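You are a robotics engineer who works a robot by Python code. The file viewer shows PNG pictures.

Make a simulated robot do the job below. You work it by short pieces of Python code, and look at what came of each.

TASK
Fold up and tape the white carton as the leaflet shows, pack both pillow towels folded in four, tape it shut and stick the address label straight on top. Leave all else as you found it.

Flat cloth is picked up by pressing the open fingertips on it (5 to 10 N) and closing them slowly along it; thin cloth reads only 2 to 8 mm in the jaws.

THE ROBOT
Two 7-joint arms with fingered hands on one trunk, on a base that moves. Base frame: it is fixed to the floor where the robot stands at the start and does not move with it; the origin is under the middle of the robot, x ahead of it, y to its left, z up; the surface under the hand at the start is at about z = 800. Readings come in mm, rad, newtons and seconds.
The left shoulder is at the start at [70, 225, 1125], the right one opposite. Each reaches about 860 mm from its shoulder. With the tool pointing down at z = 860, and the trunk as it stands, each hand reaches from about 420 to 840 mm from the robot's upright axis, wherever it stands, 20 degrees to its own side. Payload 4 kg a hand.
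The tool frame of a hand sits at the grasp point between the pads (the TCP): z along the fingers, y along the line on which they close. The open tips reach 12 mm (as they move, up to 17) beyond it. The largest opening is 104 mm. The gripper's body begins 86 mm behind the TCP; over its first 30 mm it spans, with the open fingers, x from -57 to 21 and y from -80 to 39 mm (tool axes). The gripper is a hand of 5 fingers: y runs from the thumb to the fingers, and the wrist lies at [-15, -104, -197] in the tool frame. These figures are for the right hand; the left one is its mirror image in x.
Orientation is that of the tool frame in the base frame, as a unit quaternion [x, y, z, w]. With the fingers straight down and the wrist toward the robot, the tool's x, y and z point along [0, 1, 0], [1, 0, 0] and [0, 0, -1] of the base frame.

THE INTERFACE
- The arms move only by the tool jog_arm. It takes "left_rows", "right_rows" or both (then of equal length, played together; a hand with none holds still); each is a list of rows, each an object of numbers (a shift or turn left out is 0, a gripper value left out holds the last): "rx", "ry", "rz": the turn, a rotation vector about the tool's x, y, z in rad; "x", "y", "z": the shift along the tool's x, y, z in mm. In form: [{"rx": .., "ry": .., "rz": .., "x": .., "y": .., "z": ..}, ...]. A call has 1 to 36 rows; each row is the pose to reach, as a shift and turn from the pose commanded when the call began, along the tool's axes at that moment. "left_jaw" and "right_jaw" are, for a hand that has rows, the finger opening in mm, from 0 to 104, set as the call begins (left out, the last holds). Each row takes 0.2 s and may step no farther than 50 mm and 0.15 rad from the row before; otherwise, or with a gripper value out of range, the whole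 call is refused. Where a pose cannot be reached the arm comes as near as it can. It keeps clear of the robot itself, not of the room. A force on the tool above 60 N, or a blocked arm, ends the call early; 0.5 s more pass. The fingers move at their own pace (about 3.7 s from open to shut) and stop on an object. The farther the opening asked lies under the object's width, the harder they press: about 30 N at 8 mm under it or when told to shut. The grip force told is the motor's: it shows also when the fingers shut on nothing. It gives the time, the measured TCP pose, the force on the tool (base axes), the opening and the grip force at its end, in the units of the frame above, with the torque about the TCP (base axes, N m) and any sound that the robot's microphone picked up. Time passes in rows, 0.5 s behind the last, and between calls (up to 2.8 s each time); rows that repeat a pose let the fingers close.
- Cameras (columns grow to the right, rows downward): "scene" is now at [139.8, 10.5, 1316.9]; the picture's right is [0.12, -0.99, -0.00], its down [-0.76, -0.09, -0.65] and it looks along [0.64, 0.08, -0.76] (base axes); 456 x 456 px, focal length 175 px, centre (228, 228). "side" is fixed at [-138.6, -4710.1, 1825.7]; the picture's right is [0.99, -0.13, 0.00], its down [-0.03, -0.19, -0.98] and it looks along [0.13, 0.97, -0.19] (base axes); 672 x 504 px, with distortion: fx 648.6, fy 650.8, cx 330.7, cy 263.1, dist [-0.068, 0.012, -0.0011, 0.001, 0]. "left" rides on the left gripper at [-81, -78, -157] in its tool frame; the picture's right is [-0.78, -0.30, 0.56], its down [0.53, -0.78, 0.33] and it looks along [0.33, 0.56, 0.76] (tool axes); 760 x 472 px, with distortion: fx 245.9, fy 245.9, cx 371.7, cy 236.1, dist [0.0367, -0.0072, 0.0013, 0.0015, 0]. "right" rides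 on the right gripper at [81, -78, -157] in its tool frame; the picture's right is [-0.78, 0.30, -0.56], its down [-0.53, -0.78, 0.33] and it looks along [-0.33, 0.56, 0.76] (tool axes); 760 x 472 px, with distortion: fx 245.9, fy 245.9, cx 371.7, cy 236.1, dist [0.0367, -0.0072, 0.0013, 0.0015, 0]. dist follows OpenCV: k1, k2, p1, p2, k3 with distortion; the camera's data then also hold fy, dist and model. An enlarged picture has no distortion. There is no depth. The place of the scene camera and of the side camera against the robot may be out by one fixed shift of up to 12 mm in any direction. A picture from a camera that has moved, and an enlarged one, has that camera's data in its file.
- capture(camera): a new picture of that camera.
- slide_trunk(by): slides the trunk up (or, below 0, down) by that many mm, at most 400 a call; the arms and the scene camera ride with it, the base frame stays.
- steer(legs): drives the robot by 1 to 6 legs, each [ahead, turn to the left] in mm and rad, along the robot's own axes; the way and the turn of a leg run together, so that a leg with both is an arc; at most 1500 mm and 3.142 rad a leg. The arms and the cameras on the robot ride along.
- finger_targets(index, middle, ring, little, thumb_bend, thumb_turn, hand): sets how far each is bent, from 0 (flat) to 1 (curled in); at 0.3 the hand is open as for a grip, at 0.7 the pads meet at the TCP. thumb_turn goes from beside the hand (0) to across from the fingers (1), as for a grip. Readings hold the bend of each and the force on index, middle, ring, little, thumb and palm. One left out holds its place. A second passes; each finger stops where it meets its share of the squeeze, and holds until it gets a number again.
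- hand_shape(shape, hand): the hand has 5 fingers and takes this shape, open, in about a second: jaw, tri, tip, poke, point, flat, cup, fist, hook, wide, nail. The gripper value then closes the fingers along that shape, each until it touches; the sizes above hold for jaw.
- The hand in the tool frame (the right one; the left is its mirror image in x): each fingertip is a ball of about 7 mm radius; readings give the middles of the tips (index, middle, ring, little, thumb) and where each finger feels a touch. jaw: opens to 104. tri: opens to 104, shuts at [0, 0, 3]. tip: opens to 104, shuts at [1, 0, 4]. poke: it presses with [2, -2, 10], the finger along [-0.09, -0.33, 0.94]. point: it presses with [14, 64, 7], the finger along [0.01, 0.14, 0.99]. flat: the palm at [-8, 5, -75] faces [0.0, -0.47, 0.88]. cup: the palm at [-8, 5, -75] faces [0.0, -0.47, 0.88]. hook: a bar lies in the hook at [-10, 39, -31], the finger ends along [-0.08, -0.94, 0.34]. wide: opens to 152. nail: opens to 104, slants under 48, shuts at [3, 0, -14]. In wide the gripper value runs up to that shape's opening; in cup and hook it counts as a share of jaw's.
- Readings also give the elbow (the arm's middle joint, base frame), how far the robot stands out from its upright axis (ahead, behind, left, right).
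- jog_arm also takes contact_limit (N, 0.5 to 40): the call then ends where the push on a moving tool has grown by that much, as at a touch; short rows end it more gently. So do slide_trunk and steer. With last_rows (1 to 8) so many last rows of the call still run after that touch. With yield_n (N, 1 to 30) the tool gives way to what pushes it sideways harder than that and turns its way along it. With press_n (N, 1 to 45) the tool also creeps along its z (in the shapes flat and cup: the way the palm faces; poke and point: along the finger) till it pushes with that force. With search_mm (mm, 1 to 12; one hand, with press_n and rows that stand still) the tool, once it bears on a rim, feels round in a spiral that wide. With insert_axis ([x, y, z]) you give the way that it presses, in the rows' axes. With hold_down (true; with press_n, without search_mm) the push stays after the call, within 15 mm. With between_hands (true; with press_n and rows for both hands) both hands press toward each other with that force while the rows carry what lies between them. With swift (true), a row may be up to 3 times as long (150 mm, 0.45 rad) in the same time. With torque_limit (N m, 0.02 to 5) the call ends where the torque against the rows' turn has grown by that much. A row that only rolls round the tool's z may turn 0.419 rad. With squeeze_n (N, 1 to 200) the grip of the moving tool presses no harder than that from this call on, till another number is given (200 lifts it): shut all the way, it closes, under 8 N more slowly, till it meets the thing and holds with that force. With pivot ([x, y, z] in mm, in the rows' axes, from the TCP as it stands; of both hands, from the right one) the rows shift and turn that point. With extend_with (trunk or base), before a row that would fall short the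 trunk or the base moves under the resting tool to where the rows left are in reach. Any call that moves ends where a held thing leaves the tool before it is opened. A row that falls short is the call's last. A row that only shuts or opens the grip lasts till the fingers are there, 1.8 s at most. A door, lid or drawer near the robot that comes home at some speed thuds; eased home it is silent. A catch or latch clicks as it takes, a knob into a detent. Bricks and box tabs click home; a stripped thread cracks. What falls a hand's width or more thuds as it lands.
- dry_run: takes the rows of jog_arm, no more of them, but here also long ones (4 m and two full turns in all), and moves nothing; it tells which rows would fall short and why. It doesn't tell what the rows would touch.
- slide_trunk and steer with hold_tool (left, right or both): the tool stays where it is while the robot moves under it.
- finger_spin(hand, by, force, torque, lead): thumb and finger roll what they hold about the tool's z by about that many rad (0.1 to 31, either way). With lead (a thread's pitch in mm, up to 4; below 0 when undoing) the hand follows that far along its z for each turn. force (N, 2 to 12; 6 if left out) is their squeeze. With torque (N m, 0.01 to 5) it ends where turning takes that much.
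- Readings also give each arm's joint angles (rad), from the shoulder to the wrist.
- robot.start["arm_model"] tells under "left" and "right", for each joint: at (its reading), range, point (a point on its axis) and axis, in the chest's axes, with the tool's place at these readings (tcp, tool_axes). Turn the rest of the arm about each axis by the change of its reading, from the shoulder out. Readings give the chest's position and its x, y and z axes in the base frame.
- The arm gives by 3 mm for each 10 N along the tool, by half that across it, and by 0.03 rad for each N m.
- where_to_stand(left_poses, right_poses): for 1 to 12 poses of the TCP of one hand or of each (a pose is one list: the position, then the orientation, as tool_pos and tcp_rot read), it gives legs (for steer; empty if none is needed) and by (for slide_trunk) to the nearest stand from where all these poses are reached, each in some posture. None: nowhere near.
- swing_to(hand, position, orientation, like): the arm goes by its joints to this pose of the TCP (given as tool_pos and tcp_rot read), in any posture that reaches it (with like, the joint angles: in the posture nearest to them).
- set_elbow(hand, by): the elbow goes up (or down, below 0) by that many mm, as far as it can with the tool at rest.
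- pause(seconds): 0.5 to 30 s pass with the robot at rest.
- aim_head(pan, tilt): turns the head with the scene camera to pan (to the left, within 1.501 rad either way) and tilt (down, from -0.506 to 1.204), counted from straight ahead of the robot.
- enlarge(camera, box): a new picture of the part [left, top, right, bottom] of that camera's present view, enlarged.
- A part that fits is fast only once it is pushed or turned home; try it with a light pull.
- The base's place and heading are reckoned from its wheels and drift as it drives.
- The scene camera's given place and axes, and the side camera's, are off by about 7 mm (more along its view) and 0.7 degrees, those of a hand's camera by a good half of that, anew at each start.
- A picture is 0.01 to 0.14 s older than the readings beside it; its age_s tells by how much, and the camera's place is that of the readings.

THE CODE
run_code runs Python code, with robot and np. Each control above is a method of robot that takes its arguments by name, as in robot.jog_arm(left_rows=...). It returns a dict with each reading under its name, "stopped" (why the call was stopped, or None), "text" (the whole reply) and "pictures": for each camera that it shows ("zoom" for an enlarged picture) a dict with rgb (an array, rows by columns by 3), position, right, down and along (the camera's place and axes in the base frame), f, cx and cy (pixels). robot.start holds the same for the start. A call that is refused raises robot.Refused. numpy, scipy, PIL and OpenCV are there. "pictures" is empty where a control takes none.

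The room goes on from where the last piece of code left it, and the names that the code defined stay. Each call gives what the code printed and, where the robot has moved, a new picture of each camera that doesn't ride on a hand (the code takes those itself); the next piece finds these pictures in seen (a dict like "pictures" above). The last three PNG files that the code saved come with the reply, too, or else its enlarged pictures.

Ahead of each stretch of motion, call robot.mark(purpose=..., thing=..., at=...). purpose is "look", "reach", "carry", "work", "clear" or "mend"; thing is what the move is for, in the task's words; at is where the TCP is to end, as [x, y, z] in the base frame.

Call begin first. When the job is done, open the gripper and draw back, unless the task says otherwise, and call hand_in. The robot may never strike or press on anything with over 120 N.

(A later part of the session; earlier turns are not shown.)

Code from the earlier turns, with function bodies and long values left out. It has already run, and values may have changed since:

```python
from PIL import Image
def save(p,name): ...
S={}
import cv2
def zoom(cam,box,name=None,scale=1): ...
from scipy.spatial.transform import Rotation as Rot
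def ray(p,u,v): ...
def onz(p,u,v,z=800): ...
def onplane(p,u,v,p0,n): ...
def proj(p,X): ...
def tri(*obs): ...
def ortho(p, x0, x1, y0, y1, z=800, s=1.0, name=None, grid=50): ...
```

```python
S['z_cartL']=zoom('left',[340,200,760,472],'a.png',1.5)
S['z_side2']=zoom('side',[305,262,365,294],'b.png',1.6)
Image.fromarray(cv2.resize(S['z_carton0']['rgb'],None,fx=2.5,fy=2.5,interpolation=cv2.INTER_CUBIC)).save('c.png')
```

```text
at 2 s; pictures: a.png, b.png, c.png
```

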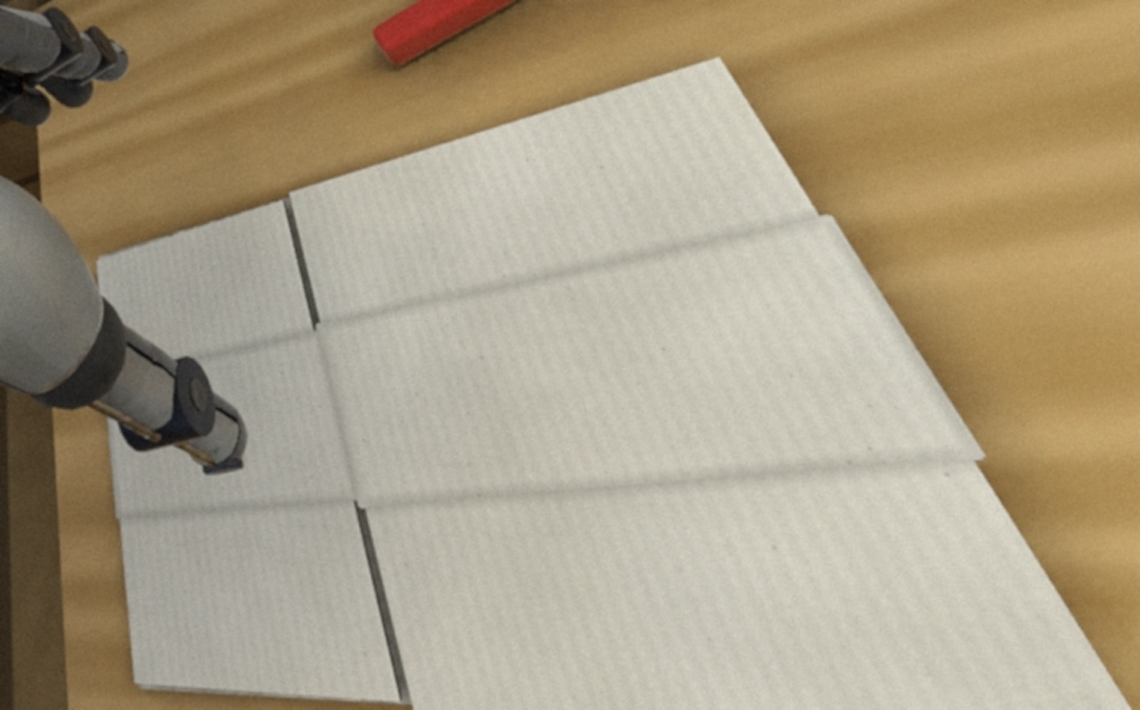

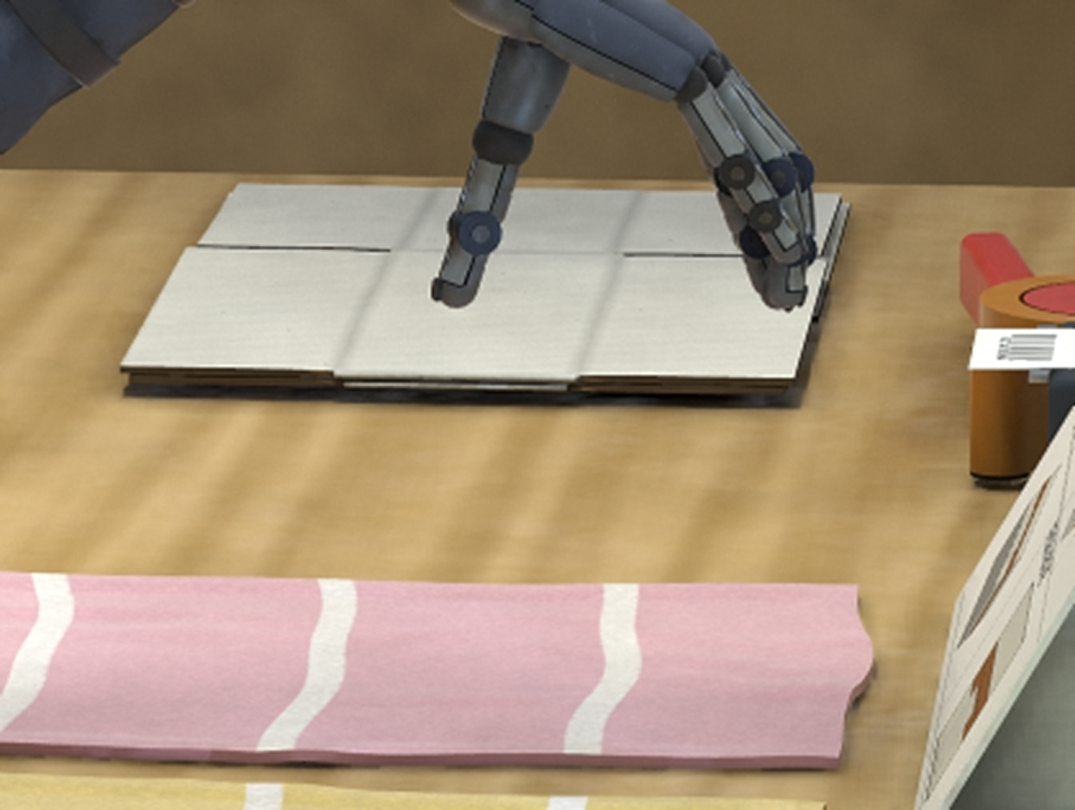

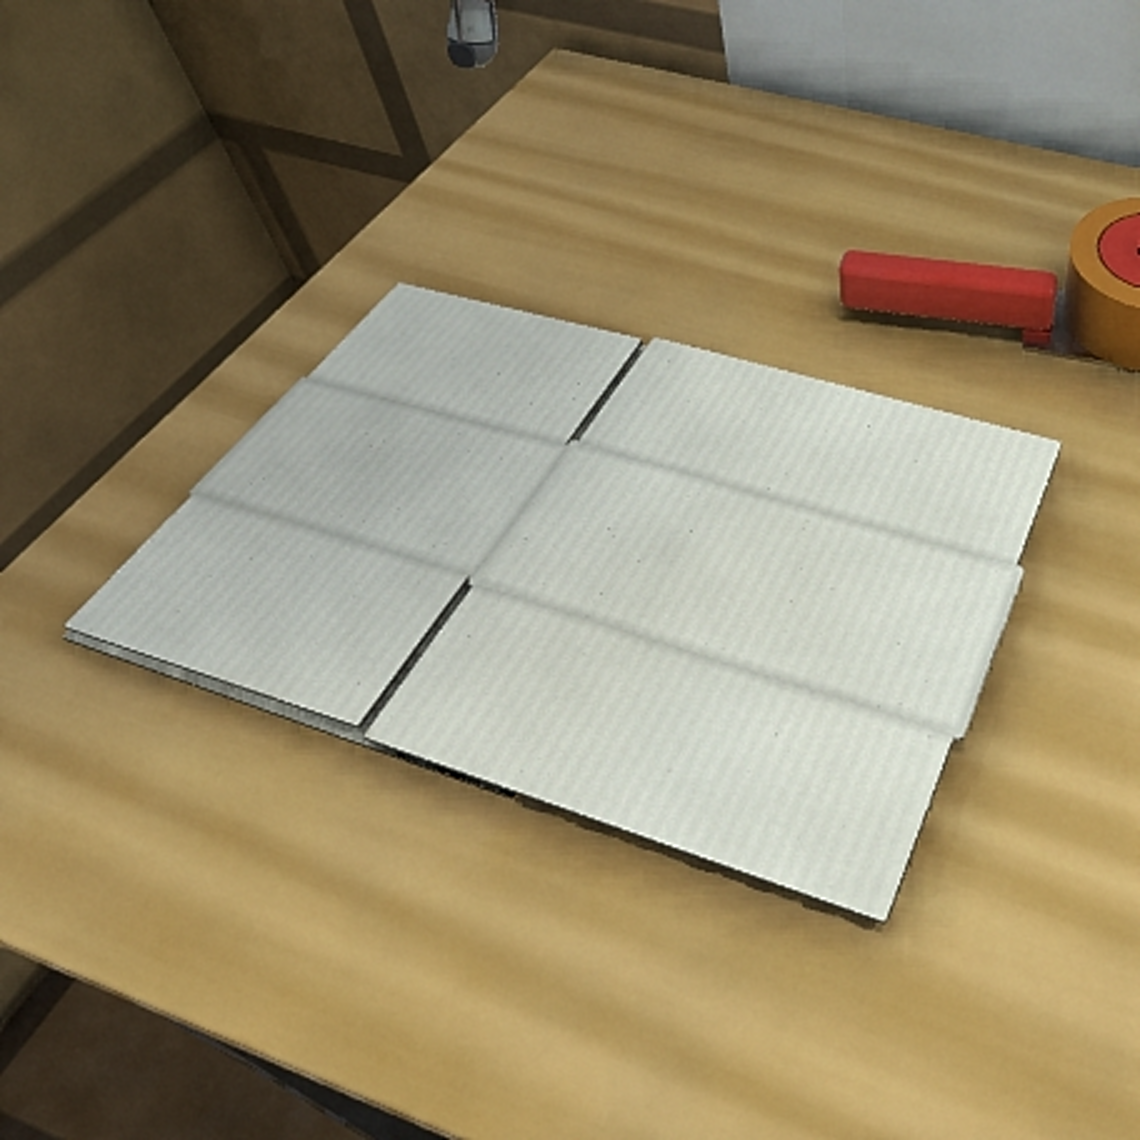

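```python
from scipy.optimize import least_squares
def sc(u,v,s): return ((u+0.5)/s-0.5+0.5,(v+0.5)/s-0.5+0.5)
OBS=[]
def ob(cam,key,s,**pts):
    for n,(u,v) in pts.items(): OBS.append((cam,S[key],n,u/s,v/s))
ob('scene','z_carton0',2.5,cFL=(399,283),cFsl=(641,339),cFsr=(654,339),cFR=(1060,442),wFR=(1023,568),wNR=(961,738),cNR=(887,920),cNsr=(364,736),cNsl=(357,724),cNL=(65,626),wNL=(189,493),wFL=(303,377),sF=(574,442),sN=(469,579),tFL=(555,48))
ob('scene','z_cartS1',2,cFsl=(157,226),cFsr=(174,212),cFR=(697,41),wFR=(712,168),wNR=(721,356),cNR=(724,584),sF=(97,398))
ob('left','z_cartL',1.5,cFL=(97,258),cFsl=(284,201),cFsr=(289,192),cFR=(720,57),wFR=(832,215),wNR=(985,458),cNL=(134,683),cNsl=(399,700),wNL=(116,518),sF=(316,327),sN=(360,504))
ob('side','z_side2',1.6,cNL=(236,184),cFL=(841,195),cNR=(121,367),cFR=(796,378),cNsr=(187,248),labNL=(974,329),labNR=(968,367),rthumb=(459,288))
ob('scene','z_gunS',2,hub=(272,461),roller=(708,443),blade=(640,411))
ob('left','z_gunL',1.5,hub=(495,277),roller=(981,171),blade=(866,158))
ob('scene','z_labS1',2,labFL=(287,336),labFR=(519,281),labNR=(622,484),labNL=(366,555),roller=(188,639),blade=(120,607),dispNR=(671,574))
im=S['z_labR']['rgb']; Image.fromarray(cv2.resize(im,None,fx=1.5,fy=1.5,interpolation=cv2.INTER_CUBIC)).save('a.png')
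Image.fromarray(cv2.resize(S['z_towS1']['rgb'],None,fx=2.5,fy=2.5,interpolation=cv2.INTER_CUBIC)).save('b.png')
Image.fromarray(cv2.resize(S['right0']['rgb'],None,fx=1.5,fy=1.5,interpolation=cv2.INTER_CUBIC)).save('c.png')
```

```text
at 2 s; pictures: a.png, b.png, c.png
```

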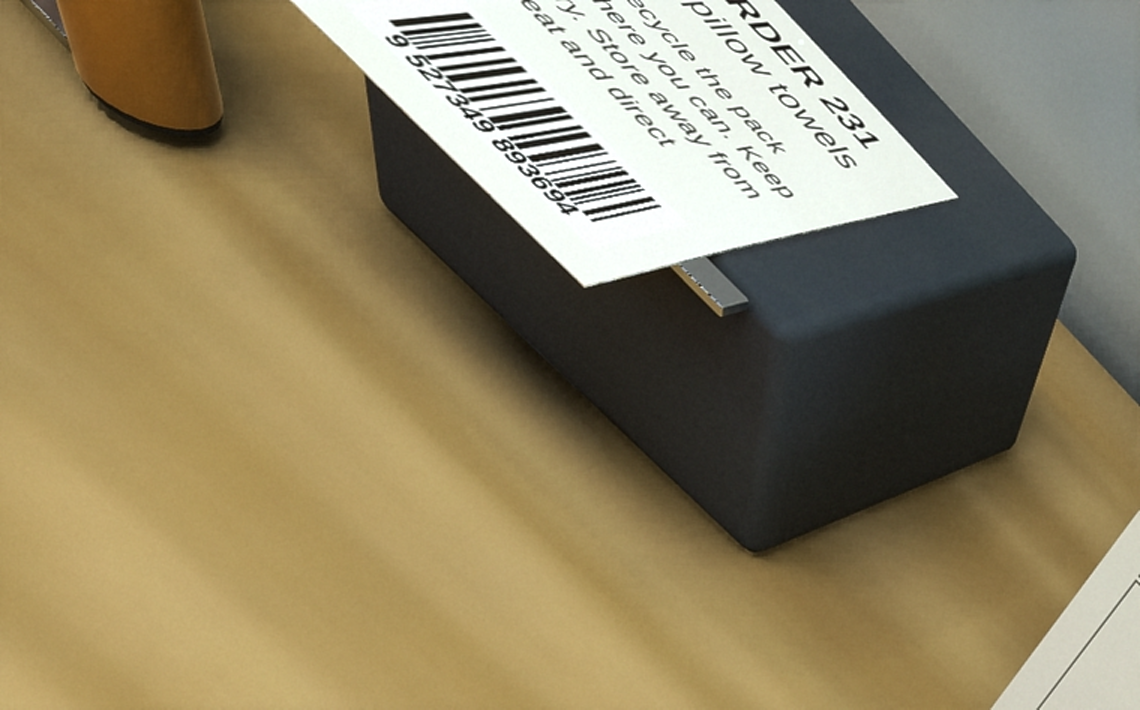

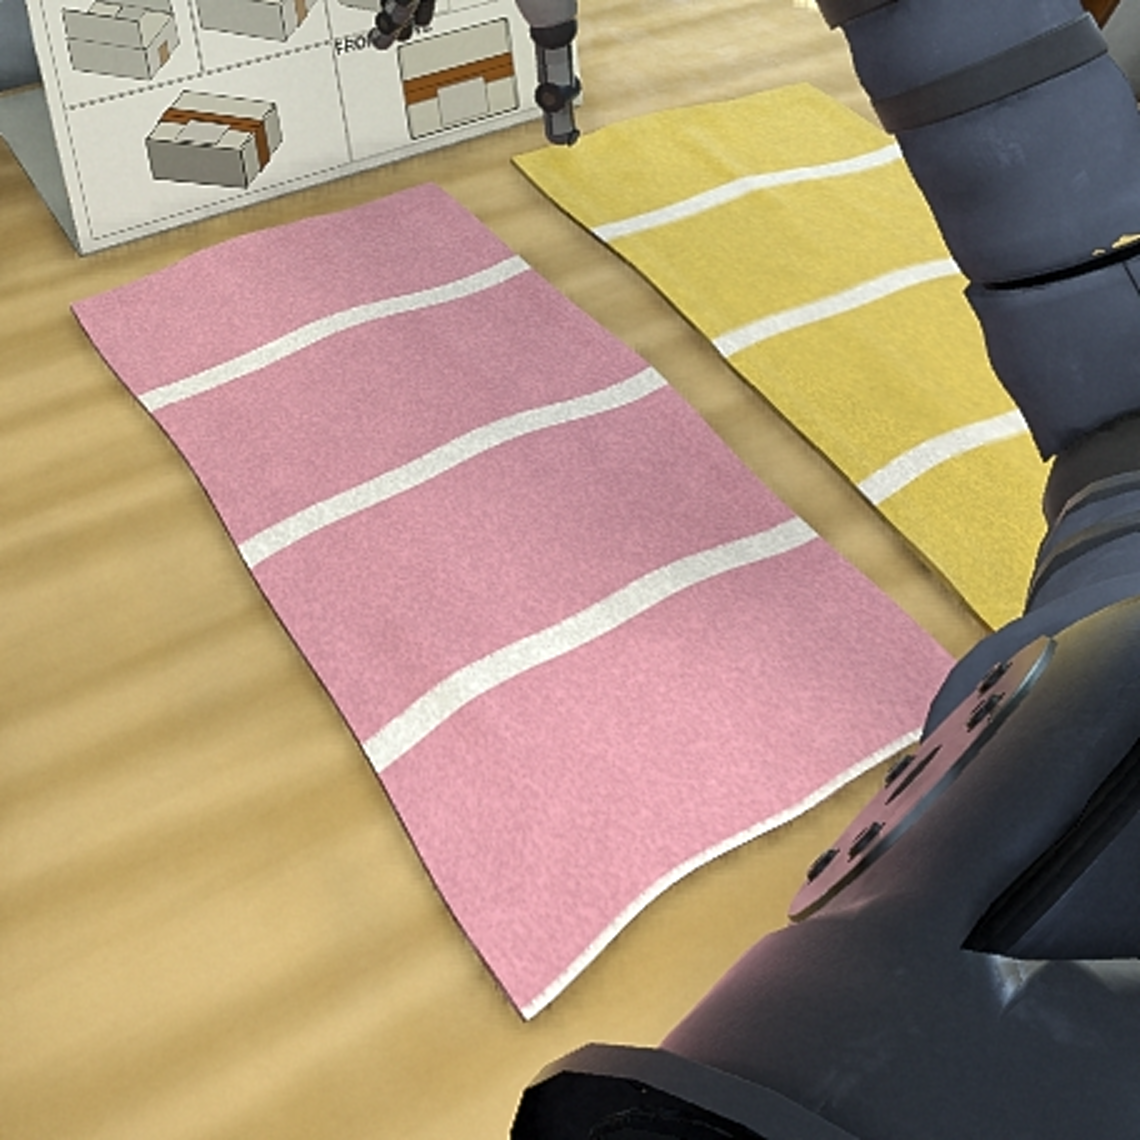

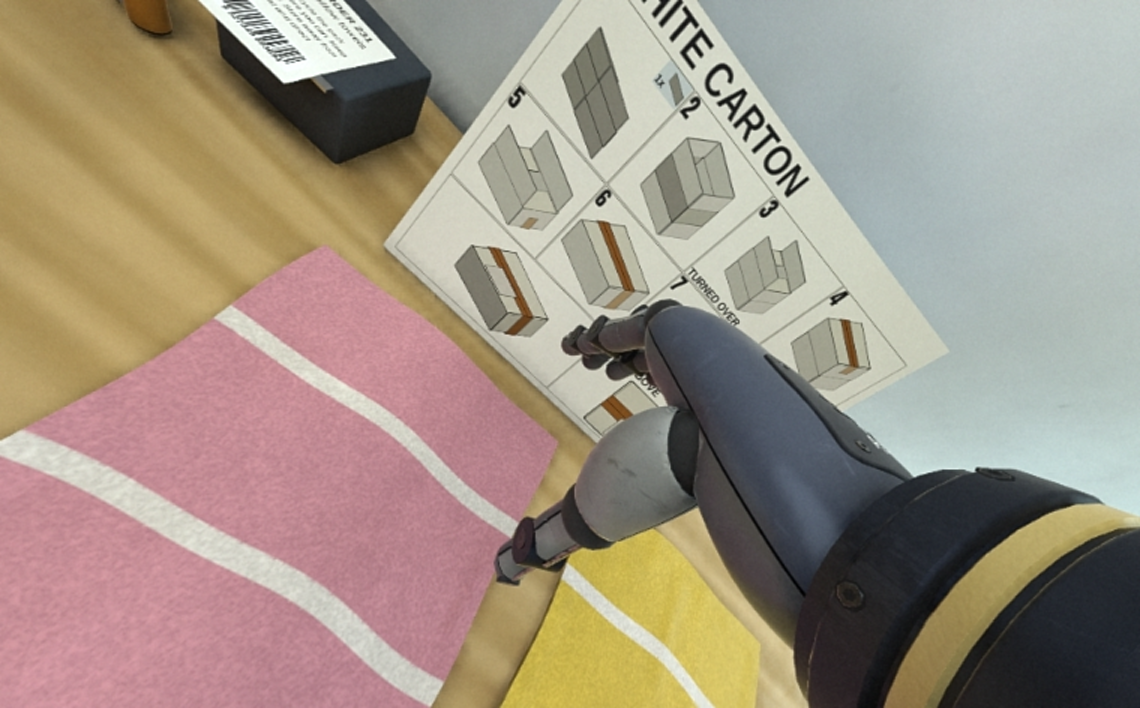

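```python
ob('right','z_labR',1.5,labFR=(958,197),labNR=(583,288),dispNR=(757,552))
ob('right','right0',1.5,pFL=(326,245),pFR=(558,440),leafBL=(384,246),leafTR=(948,352),yFR=(760,646),rthumb=(510,570))
ob('scene','z_towS1',2.5,pFL=(70,305),pFR=(430,182),pNL=(526,1020),yFL=(512,158),yFR=(807,82),leafBL=(82,254),rthumb=(561,130))
ob('scene','z_leaf',1,leafBL=(100,424),leafTR=(410,42),leafTL=(30,97))
ob('side','z_side',1.6,pFL=(685,408),pNL=(187,400),pFR=(677,487),pNR=(145,479),yFL=(670,509),yFR=(626,603),yNR=(61,578),yNL=(139,489),leafTR=(917,114),tFL=(977,229),tNL=(276,217),tFR=(977,668))
ob('scene','z_carton0',2.5,lthumb=(472,44))
ob('left','z_cartL',1.5,lthumb=(224,440))
def T_of(r,h): return np.array(r[h+'_tool_pos'],float),Rot.from_quat(r[h+'_tcp_rot']).as_matrix()
def tips(r,h):
    p,R=T_of(r,h); return p+np.array(r[h+'_fingertips'])@R.T
KNOWN={'lthumb':(tips(robot.start,'left')[4],2.0),'rthumb':(tips(robot.start,'right')[4],2.0)}
CAL={c:np.zeros(6) for c in ['scene','left','right','side']}
def fix(p,cam,cal=None):
    c=CAL[cam] if cal is None else cal
    Rm=np.stack([p['right'],p['down'],p['along']],1).astype(float)
    U,_,Vt=np.linalg.svd(Rm); Rm=U@Vt
    q=dict(p); q['position']=np.array(p['position'])+Rm@c[3:]
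    R2=Rm@Rot.from_rotvec(c[:3]).as_matrix()
    q['right'],q['down'],q['along']=R2[:,0],R2[:,1],R2[:,2]
    return q
PTS={}
def bundle(extra=None,verbose=True):
    names=sorted(set(o[2] for o in OBS)); cams=list(CAL)
    X0=[]
    for n in names:
        oo=[(fix(o[1],o[0]),o[3],o[4]) for o in OBS if o[2]==n]
        if n in PTS: X0.append(PTS[n]); continue
        if len(set(tuple(np.round(o[0]['position'],-2)) for o in oo))>1: X0.append(tri(*oo)[0])
        else: X0.append(onz(*oo[0],805))
    x0=np.concatenate([np.concatenate([CAL[c] for c in cams]),np.ravel(X0)])
    sig={'scene':[.008,.008,.008,6,6,9],'side':[.008,.008,.008,7,7,9],'left':[.005,.005,.005,2.5,2.5,3],'right':[.005,.005,.005,2.5,2.5,3]}
    def res(x,det=False):
        cal={c:x[6*i:6*i+6] for i,c in enumerate(cams)}
        X=dict(zip(names,x[24:].reshape(-1,3))); out=[]; D=[]; cache={}
        for cam,p,n,u,v in OBS:
            if id(p) not in cache: cache[id(p)]=fix(p,cam,cal[cam])
            q=cache[id(p)]
            c=X[n]-q['position']; d=np.linalg.norm(c)
            if ('r',id(p),u,v) not in RC:
                o,dd=ray(p,u,v); RC[('r',id(p),u,v)]=np.array([dd@np.array(p['right']),dd@np.array(p['down']),dd@np.array(p['along'])])
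            l=RC[('r',id(p),u,v)]; dd=l[0]*q['right']+l[1]*q['down']+l[2]*q['along']; dd/=np.linalg.norm(dd)
            e=np.cross(c,dd); s=(0.3+d*0.0008 if cam!='side' else 1.5)*(2 if 'thumb' in n else 1)
            out.append(e/s); D.append((cam,n,np.linalg.norm(e)))
        for c in cams: out.append(cal[c]/np.array(sig[c]))
        for n,(P,s) in KNOWN.items():
            if n in X: out.append((X[n]-P)/s)
        for n in names: out.append([(X[n][2]-810)/200])
        if extra: out.append(extra(X))
        if det: return D,X,cal
        return np.concatenate(out)
    sol=least_squares(res,x0,loss='soft_l1',x_scale=np.concatenate([[.001]*3+[1]*3]*4+[np.ones(3*len(names))]))
    D,X,cal=res(sol.x,True)
    CAL.update(cal); PTS.update(X)
    if verbose:
        for c in cams: print(c,np.degrees(cal[c][:3]).round(2).tolist(),cal[c][3:])
        for n in names: print(n,X[n],[f'{c[0:2]}{e:.1f}' for c,m,e in D if m==n])
RC={}
def ex(X):
    zs=[X[n][2] for n in ['pFL','pFR','pNL','pNR','yFL','yFR','yNR','yNL']]
    zt=np.mean(zs)-4
    return np.array([(z-zt-4)/1.5 for z in zs]+[(X[n][2]-zt)/1.5 for n in ['tFL','tNL','tFR']]+[(X[n][2]-zt-13)/1.5 for n in ['cFR','cNR','wNR','wFR','sN','sF']]+[(X['cNL'][2]-zt-7)/1.5])
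bundle(ex)
```

```text
scene [-0.21, 0.4, -0.55] [ 1.5  6.6 19.3]
left [-0.03, 0.01, -0.42] [ 1.2 -3.3 -0.1]
right [0.23, 0.19, 0.4] [  0.9 -10.4  -0.6]
side [0.22, -0.33, -0.1] [-0.3  8.9  4.2]
blade [ 681.7 -158.1  855. ] ['sc0.2', 'le0.1', 'sc0.2']
cFL [683.8 406.7 806.3] ['sc0.8', 'le0.6', 'si0.5']
cFR [595.5 -17.1 813.1] ['sc0.2', 'sc0.4', 'le0.3', 'si1.2']
cFsl [644.4 236.7 814.4] ['sc0.6', 'sc0.6', 'le0.1']
cFsr [649.5 231.  811.9] ['sc0.6', 'sc0.9', 'le0.3']
cNL [413.9 464.5 807. ] ['sc0.2', 'le0.1', 'si0.4']
cNR [319.2  41.8 812.9] ['sc0.5', 'sc0.6', 'si0.7']
cNsl [377.9 295.9 812.5] ['sc0.0', 'le0.0']
cNsr [372.7 290.2 812.4] ['sc0.1', 'si0.5']
dispNR [ 651.3 -321.3  801.9] ['sc0.1', 'ri0.1']
hub [719.9 -66.2 857.6] ['sc0.2', 'le0.2']
labFL [ 840.9 -270.   810. ] ['sc0.0']
labFR [ 731.6 -317.9  876.8] ['sc0.1', 'ri0.0']
labNL [ 637.3 -218.9  874.6] ['si0.7', 'sc0.2']
labNR [ 621.2 -293.7  875. ] ['si0.6', 'sc0.2', 'ri0.2']
leafBL [ 602.  -396.4  803.5] ['ri0.4', 'sc0.6', 'sc0.9']
leafTL [1373.4 -796.7  810. ] ['sc0.0']
leafTR [ 662.3 -841.6 1064.4] ['ri0.3', 'sc2.0', 'si70.8']
lthumb [ 489.4  200.9 1093.1] ['sc0.3', 'le0.2']
pFL [ 567.8 -363.3  804.3] ['ri0.2', 'sc0.2', 'si0.8']
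pFR [ 518.1 -638.   804.7] ['ri0.5', 'sc0.6', 'si1.5']
pNL [ 154.  -279.6  804.3] ['sc0.2', 'si0.8']
pNR [ 100.9 -556.2  804.1] ['si0.0']
roller [ 656.5 -168.8  855.4] ['sc0.2', 'le0.2', 'sc0.2']
rthumb [ 384.6 -547.1  964.6] ['si3.5', 'ri0.5', 'sc2.7']
sF [559.5 252.5 813.3] ['sc1.0', 'sc0.3', 'le1.3']
sN [462.3 273.8 813.5] ['sc0.7', 'le0.5']
tFL [984.1 406.6 799.8] ['sc0.2', 'si0.3']
tFR [  644.1 -1167.8   800.3] ['si0.0']
tNL [299.1 550.4 800.3] ['si0.0']
wFL [591.6 425.8 810. ] ['sc0.0']
wFR [505.7  -2.1 813.1] ['sc0.2', 'sc0.3', 'le0.1']
wNL [503.1 449.6 805.5] ['sc0.0', 'le0.0']
wNR [406.2  19.9 812.9] ['sc0.5', 'sc0.2', 'le0.3']
yFL [ 500.6 -707.1  804.6] ['sc0.3', 'si0.5']
yFR [ 424.9 -978.   804.1] ['ri0.4', 'sc0.9', 'si0.3']
yNL [  94.1 -588.9  804.1] ['si0.0']
yNR [  20.5 -857.2  804.1] ['si0.0']
at 2 s; pictures: none, as the robot has not moved
```

```python
open('lib.py','w').write('''
import numpy as np
from scipy.spatial.transform import Rotation as Rot, Slerp
from scipy.optimize import least_squares
TH=np.radians(-12.0)
RT=Rot.from_euler('z',TH).as_matrix()   # table frame (u,v,z) -> base
def B(p): return RT@np.array(p,float)
def Tb(p): return np.array(p,float)@RT
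def rotm(ax,deg):
    ax={'u':[1,0,0],'v':[0,1,0],'z':[0,0,1],'x':[1,0,0],'y':[0,1,0]}.get(ax,ax) if isinstance(ax,str) else ax
    ax=np.array(ax,float); return Rot.from_rotvec(ax/np.linalg.norm(ax)*np.radians(deg)).as_matrix()
def ori(z,y):
    z=np.array(z,float); z/=np.linalg.norm(z); y=np.array(y,float); y=y-z*(y@z); y/=np.linalg.norm(y)
    return np.stack([np.cross(y,z),y,z],1)
def _rod(a,t):
    K=np.array([[0,-a[2],a[1]],[a[2],0,-a[0]],[-a[1],a[0],0]]); return np.eye(3)+np.sin(t)*K+(1-np.cos(t))*K@K
class Arm:
    def __init__(s,m):
        s.at=np.array(m['at']); s.rg=np.array(m['range']); s.pt=np.array(m['point']); s.ax=np.array(m['axis']); s.ax/=np.linalg.norm(s.ax,axis=1)[:,None]
        s.tcp=np.array(m['tcp']); A=np.array(m['tool_axes']).T; U,_,V=np.linalg.svd(A); s.R=U@V
    def fk(s,q,jac=False):
        R=np.eye(3); t=np.zeros(3); P=[];A=[]
        for i in range(7):
            P.append(R@s.pt[i]+t); A.append(R@s.ax[i])
            Ri=_rod(s.ax[i],q[i]-s.at[i]); t=t+R@(s.pt[i]-Ri@s.pt[i]); R=R@Ri
        p=R@s.tcp+t; P=np.array(P);A=np.array(A)
        if jac: return p,R@s.R,P,np.vstack([np.cross(A,p-P).T,A.T])
        return p,R@s.R,P
    def ik(s,p,R,q0,it=60,mid=0.02):
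        q=np.array(q0,float); lo=s.rg[:,0]+.03; hi=s.rg[:,1]-.03; c=(lo+hi)/2; w=(hi-lo)/2
        for k in range(it):
            pp,RR,P,J=s.fk(q,True); e=np.r_[(p-pp)/200,Rot.from_matrix(R@RR.T).as_rotvec()]
            J=J.copy(); J[:3]/=200
            n=np.linalg.norm(e)
            if n<1e-3 and k>8: break
            if n>.4: e*=.4/n
            W=np.ones(7)
            for _ in range(3):
                Jw=J*W; Ji=Jw.T@np.linalg.inv(Jw@Jw.T+1e-3*np.eye(6)); dq=W*(Ji@e)
                if k<it-10: dq+=W*((np.eye(7)-Ji@Jw)@(-mid*5*((q-c)/w)**5))
                bad=((q+dq<lo)&(dq<0)|(q+dq>hi)&(dq>0))&(W>0)
                if not bad.any(): break
                q[bad]=np.clip(q+dq,lo,hi)[bad]; W[bad]=0
            q=np.clip(q+dq,lo,hi)
        pp,RR,P=s.fk(q)
        return q,np.linalg.norm(p-pp),np.linalg.norm(Rot.from_matrix(R@RR.T).as_rotvec()),P
''')
exec(open('lib.py').read())
ARM={h:Arm(robot.start['arm_model'][h]) for h in ['left','right']}
LAST=dict(robot.start)
for n in ['cNR','cFR','cNL','cFL','wNR','wFR','wNL','sN','sF','hub','roller','blade','labNL','labNR','labFR','tNL','tFL','tFR','leafBL','leafTR','pFL','pFR','pNL','pNR','yFL','yFR','yNL','yNR']: print(n,Tb(PTS[n]))
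a=ARM['right']; p,R,P=a.fk(a.at); print((P-p)@R, a.ax@R)
print([m for m in dir(robot) if not m.startswith('_')])
import inspect
for m in ['jog_arm','dry_run','hand_shape','finger_targets','mark','swing_to','where_to_stand']:
    try: print(m,inspect.signature(getattr(robot,m)),getattr(robot,m).__doc__)
    except Exception as e: print(m,e)
```

```text
cNR [303.6 107.2 812.9]
cFR [586.  107.1 813.1]
cNL [308.3 540.4 807. ]
cFL [584.3 540.  806.3]
wNR [393.2 103.9 812.9]
wFR [495.1 103.1 813.1]
wNL [398.6 544.4 805.5]
sN [395.3 364.  813.5]
sF [494.8 363.3 813.3]
hub [718.   85.  857.6]
roller [677.3 -28.6 855.4]
blade [699.7 -12.9 855. ]
labNL [668.9 -81.6 874.6]
labNR [ 668.7 -158.1  875. ]
labFR [ 781.7 -158.8  876.8]
tNL [178.1 600.6 800.3]
tFL [878.1 602.4 799.8]
tFR [  872.8 -1008.3   800.3]
leafBL [ 671.2 -262.6  803.5]
leafTR [ 822.8 -685.6 1064.4]
pFL [ 630.9 -237.3  804.3]
pFR [ 639.4 -516.4  804.7]
pNL [ 208.7 -241.4  804.3]
pNR [ 214.3 -523.   804.1]
yFL [ 636.7 -587.6  804.6]
yFR [ 618.9 -868.3  804.1]
yNL [ 214.5 -556.4  804.1]
yNR [ 198.3 -834.2  804.1]
[[ 391.5 -372.2 -158.5]
 [ 321.5 -372.2 -158.4]
 [ 234.6 -370.3 -111.1]
 [  26.4 -349.7  -11.1]
 [   0.7 -268.6  -65.9]
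 [ -15.  -104.4 -197.3]
 [ -15.   -71.4 -153.3]] [[-1.   0.   0. ]
 [ 0.  -1.   0. ]
 [-0.9  0.   0.5]
 [-0.4 -0.6 -0.7]
 [-0.1  0.8 -0.6]
 [-1.  -0.1  0. ]
 [-0.   0.6  0.8]]
['Refused', 'start']
jog_arm (**given) None
dry_run (**given) None
hand_shape (**given) None
finger_targets (**given) None
mark (**given) None
swing_to (**given) None
where_to_stand (**given) None
at 2 s; pictures: none, as the robot has not moved
```

```python
def orthoT(p,u0,u1,v0,v1,z=800,s=1.0,name=None,grid=50):
    q=dict(p)
    for k in ['position','right','down','along']: q[k]=Tb(p[k])
    return ortho(q,u0,u1,v0,v1,z,s,name,grid)
gl=fix(S['z_gunL'],'left'); c0=fix(S['z_carton0'],'scene'); gs=fix(S['z_gunS'],'scene')
for n,a_,b_ in [('end near top',(108,622),(844,263)),('end far top',(84,594),(851,252)),('inner near top',(394,452),(1052,287)),('inner far top',(366,426),(1053,272)),('end near bot',(118,646),(844,308)),('plate near',(371,527),(1022,347))]:
    X,e=tri((gl,a_[0]/1.5,a_[1]/1.5),(c0,b_[0]/2.5,b_[1]/2.5)); print(n,Tb(X),e)
a1=orthoT(gl,620,800,-70,320,855,3,None,20); a2=orthoT(gl,620,800,-70,320,802,3,None,20)
Image.fromarray(np.vstack([a1,a2])).save('a.png')
a1=orthoT(gs,620,800,-70,320,855,3,None,20); a2=orthoT(gs,620,800,-70,320,802,3,None,20)
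Image.fromarray(np.vstack([a1,a2])).save('b.png')
s0=fix(S['scene0'],'scene')
print(Tb(onz(s0,70,328,0)),Tb(onz(s0,100,302,0)))
Image.fromarray(cv2.resize(S['scene0']['rgb'],None,fx=2.2,fy=2.2,interpolation=cv2.INTER_CUBIC)).save('c.png')
```

```text
end near top [641.7 257.6 855.9] [0.5, 0.5]
end far top [665.9 263.8 843.9] [1.2, 1.2]
inner near top [668.9 138.5 849.6] [0.9, 0.9]
inner far top [686.6 141.9 846.4] [0.5, 0.5]
end near bot [649.9 262.1 813.3] [0.0, 0.0]
plate near [665.8 151.1 801.5] [0.2, 0.2]
[  32.1 1071.5    0. ] [ 224.3 1013.5   -0. ]
at 2 s; pictures: a.png, b.png, c.png
```

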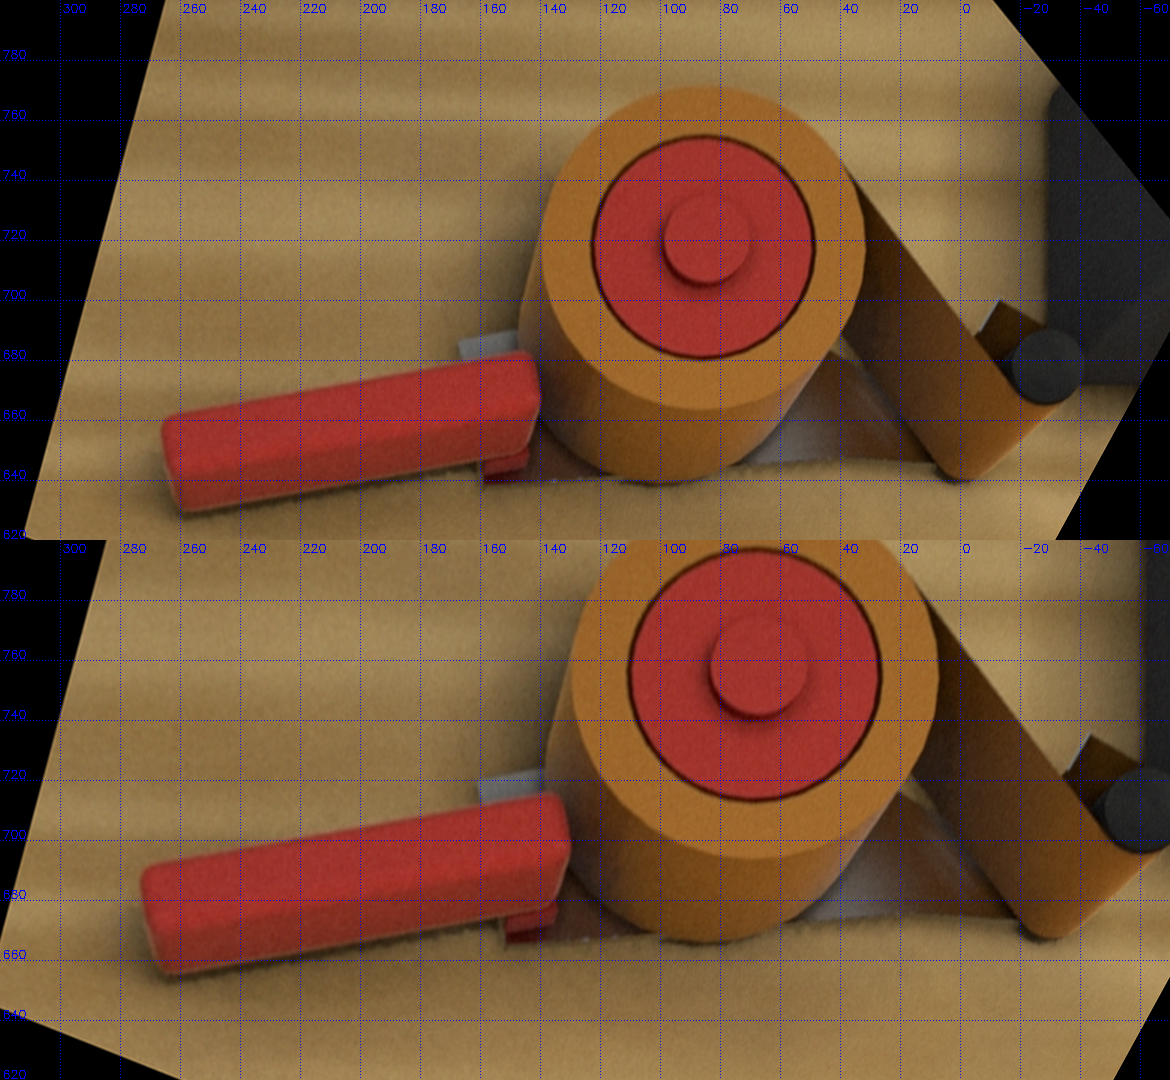

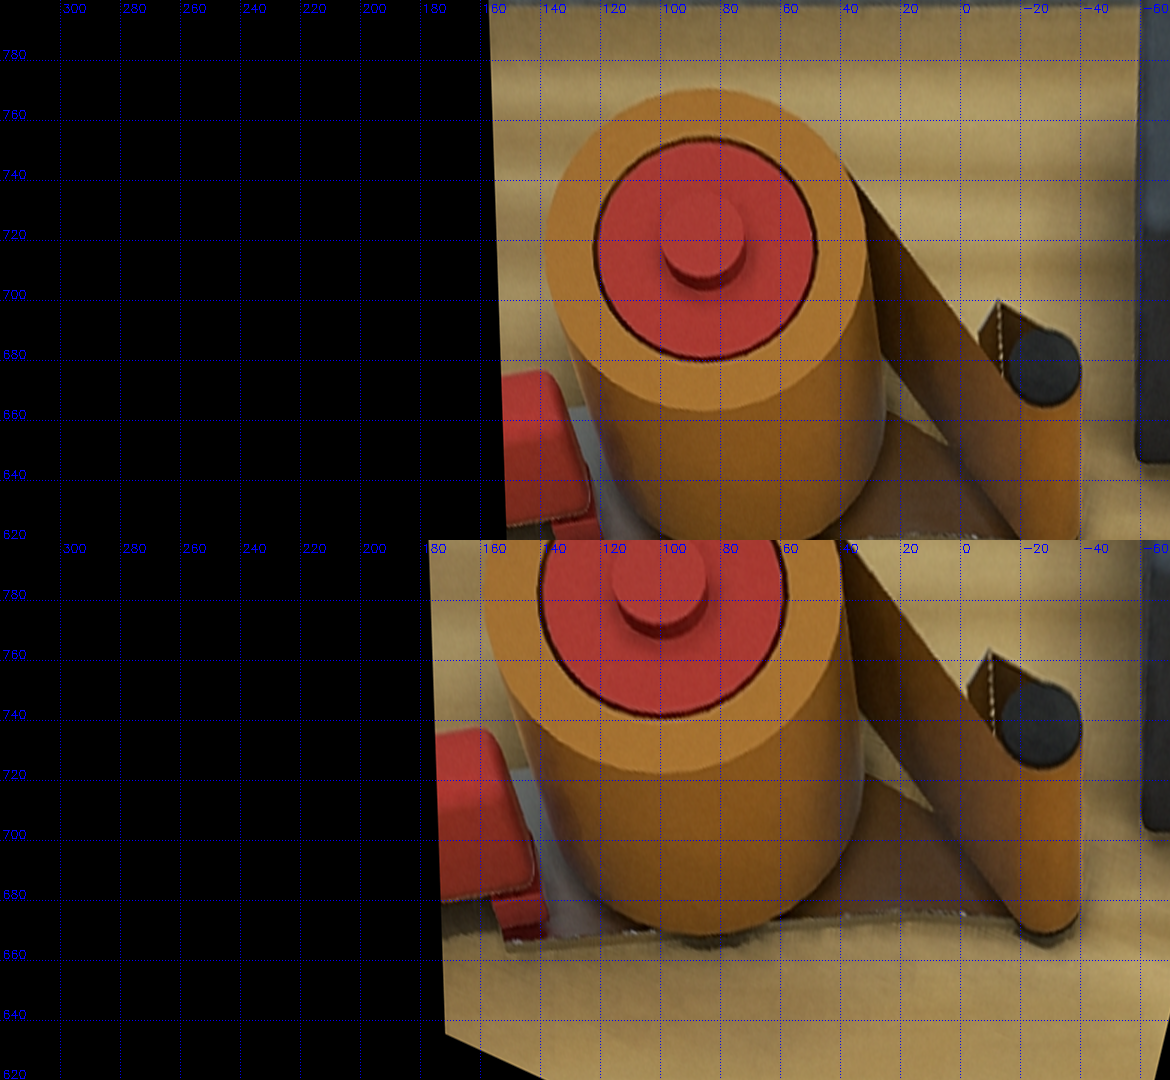

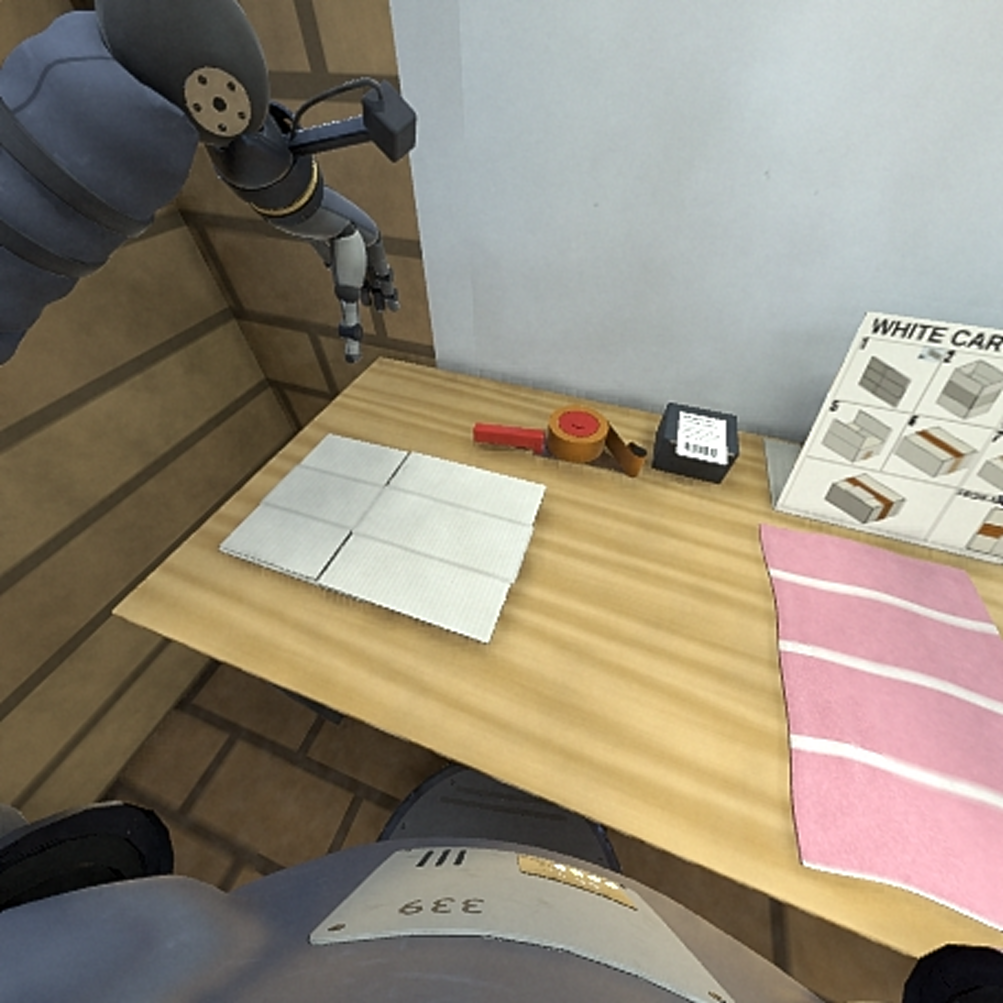

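```python
CH=np.array([0,0,1125.])
def track(h,poses,dz=0,q0=None,nstart=12,rng=np.random.default_rng(0),show=False):
    a=ARM[h]; best=None
    starts=[q0] if q0 is not None else [a.at]+[rng.uniform(a.rg[:,0]*.7,a.rg[:,1]*.7) for _ in range(nstart)]
    for q in starts:
        Q=[];E=[];PP=[]
        for i,(p,R) in enumerate(poses):
            q,e1,e2,P=a.ik(np.array(p)-CH-[0,0,dz],R,q,it=60 if i==0 else 30); Q.append(q);E.append(e1+e2*200);PP.append(P+CH+[0,0,dz])
            if i==0 and E[0]>5 and best is not None: break
        else:
            Q=np.array(Q); m=np.min(np.minimum(Q-a.rg[:,0],a.rg[:,1]-Q))
            sc_=max(E)-5*min(m,.4)+(np.abs(np.diff(Q,axis=0)).max()>0.9 if len(Q)>1 else 0)*20+np.abs(Q[0]-a.at).sum()*.1
            if best is None or sc_<best[0]: best=(sc_,Q,np.array(E),np.array(PP),m)
    _,Q,E,PP,m=best
    if show:
        for q,e,P in zip(Q,E,PP): print(np.round(q,2).tolist(),round(e,1),'elb',P[3].round(),'wr',P[5].round())
    return Q,E,PP,m
# clamp & rotate
def clamp_poses(h,c,yaw,ang,half=133):
    s=1 if h=='left' else -1
    Rz=rotm('z',yaw); R0=ori([0,-s,0],[1,0,0])
    return np.array(c)+Rz@np.array([0,s*(half+11),0]), Rz@rotm('y',ang)@R0
for h in ['left','right']:
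    ps=[]
    for t in np.linspace(0,1,7):
        c=(1-t)*B([445,234,890])+t*np.array([520,60,942])+[0,0,60*np.sin(np.pi*t)]
        ps.append(clamp_poses(h,c,-12-33*t,90*t))
    print(h); track(h,ps,0,show=True)
for h in ['left','right']:
    ps=[clamp_poses(h,[450,0,920+60*np.sin(np.pi*t)-50*t],0,180*t) for t in np.linspace(0,1,9)]
    print('flip',h); track(h,ps,0,show=True)
```

```text
left
[1.39, 1.12, -2.16, 1.32, -2.57, -1.13, -0.85] 0.0 elb [ 225.  514. 1085.] wr [453. 492. 875.]
[1.62, 1.08, -2.26, 1.34, -2.76, -1.07, -0.42] 0.0 elb [ 240.  508. 1120.] wr [493. 481. 941.]
[1.82, 0.93, -2.45, 1.26, -2.83, -1.15, -0.08] 0.0 elb [ 275.  482. 1161.] wr [539. 463. 999.]
[1.83, 0.72, -2.54, 1.04, -2.83, -1.35, 0.19] 12.1 elb [ 320.  435. 1175.] wr [ 594.  440. 1029.]
[1.67, 0.48, -2.54, 0.59, -2.83, -1.7, 0.45] 29.4 elb [ 369.  366. 1138.] wr [ 660.  411. 1038.]
[1.46, 0.25, -2.54, 0.06, -2.83, -1.98, 0.7] 34.7 elb [ 388.  296. 1073.] wr [ 687.  373. 1039.]
[1.43, 0.2, -2.54, 0.06, -2.83, -1.98, 0.88] 82.4 elb [ 390.  280. 1062.] wr [ 691.  342. 1018.]
right
[-0.25, -0.33, 0.04, 2.11, 1.07, -0.95, 0.3] 0.3 elb [  11. -117.  818.] wr [ 311. -176.  875.]
[-0.25, -0.14, -0.14, 2.33, 0.63, -0.91, 1.08] 0.0 elb [   9. -176.  804.] wr [ 287. -170.  941.]
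[-0.17, -0.13, -0.21, 2.48, 0.35, -1.18, 1.58] 0.0 elb [  34. -179.  800.] wr [ 272. -165.  999.]
[-0.02, -0.08, -0.23, 2.48, 0.33, -1.4, 1.95] 28.3 elb [  82. -193.  796.] wr [ 287. -165. 1028.]
[0.09, -0.12, -0.22, 2.48, 0.33, -1.66, 2.23] 39.0 elb [ 118. -182.  801.] wr [ 297. -165. 1054.]
[0.1, -0.15, -0.19, 2.48, 0.36, -1.78, 2.47] 38.1 elb [ 121. -170.  803.] wr [ 299. -168. 1058.]
[0.02, -0.2, -0.14, 2.48, 0.41, -1.8, 2.65] 30.8 elb [  98. -157.  803.] wr [ 295. -175. 1042.]
flip left
[-0.07, 0.96, -0.32, 2.03, 2.52, -0.37, -0.1] 0.1 elb [ 75. 491. 929.] wr [346. 341. 905.]
[0.28, 1.27, -0.7, 2.14, 2.36, -0.21, 0.59] 0.0 elb [ 115.  537. 1025.] wr [348. 341. 963.]
[0.94, 1.37, -1.28, 2.16, 2.09, -0.36, 1.35] 0.0 elb [ 141.  545. 1081.] wr [ 365.  341. 1013.]
[1.09, 1.32, -1.29, 2.09, 2.09, -0.69, 1.76] 0.0 elb [ 160.  540. 1084.] wr [ 396.  341. 1047.]
[1.13, 1.23, -1.26, 1.97, 2.2, -0.99, 2.02] 0.0 elb [ 189.  530. 1076.] wr [ 435.  341. 1059.]
[1.14, 1.12, -1.26, 1.8, 2.33, -1.24, 2.23] 0.0 elb [ 218.  514. 1063.] wr [ 476.  341. 1046.]
[1.11, 1.01, -1.28, 1.61, 2.46, -1.45, 2.42] 0.0 elb [ 245.  494. 1045.] wr [ 513.  341. 1009.]
[1.06, 0.89, -1.31, 1.4, 2.6, -1.63, 2.6] 0.0 elb [ 266.  470. 1020.] wr [541. 341. 953.]
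[0.98, 0.77, -1.33, 1.19, 2.74, -1.79, 2.81] 0.0 elb [280. 442. 990.] wr [554. 341. 885.]
flip right
[-0.11, 0.24, 0.23, 2.03, 1.62, -1.07, 0.45] 0.0 elb [  53. -307.  805.] wr [ 346. -341.  905.]
[-0.07, 0.44, 0.15, 2.14, 1.46, -1.09, 1.08] 0.0 elb [  70. -368.  827.] wr [ 348. -341.  963.]
[0.07, 0.61, 0.07, 2.16, 1.45, -1.25, 1.59] 0.0 elb [ 107. -414.  856.] wr [ 366. -341. 1013.]
[0.24, 0.73, -0.06, 2.09, 1.58, -1.4, 1.98] 0.0 elb [ 148. -445.  891.] wr [ 396. -341. 1047.]
[0.43, 0.82, -0.24, 1.96, 1.77, -1.5, 2.25] 0.0 elb [ 183. -463.  925.] wr [ 435. -341. 1059.]
[0.59, 0.86, -0.46, 1.8, 1.98, -1.59, 2.46] 0.0 elb [ 209. -469.  951.] wr [ 476. -341. 1046.]
[0.72, 0.85, -0.68, 1.61, 2.19, -1.66, 2.62] 0.0 elb [ 232. -464.  965.] wr [ 513. -341. 1009.]
[0.81, 0.81, -0.89, 1.4, 2.4, -1.75, 2.76] 0.0 elb [ 251. -453.  968.] wr [ 541. -341.  953.]
[0.84, 0.74, -1.07, 1.19, 2.61, -1.84, 2.91] 0.0 elb [ 268. -433.  961.] wr [ 554. -341.  885.]
at 2 s; pictures: none, as the robot has not moved
```

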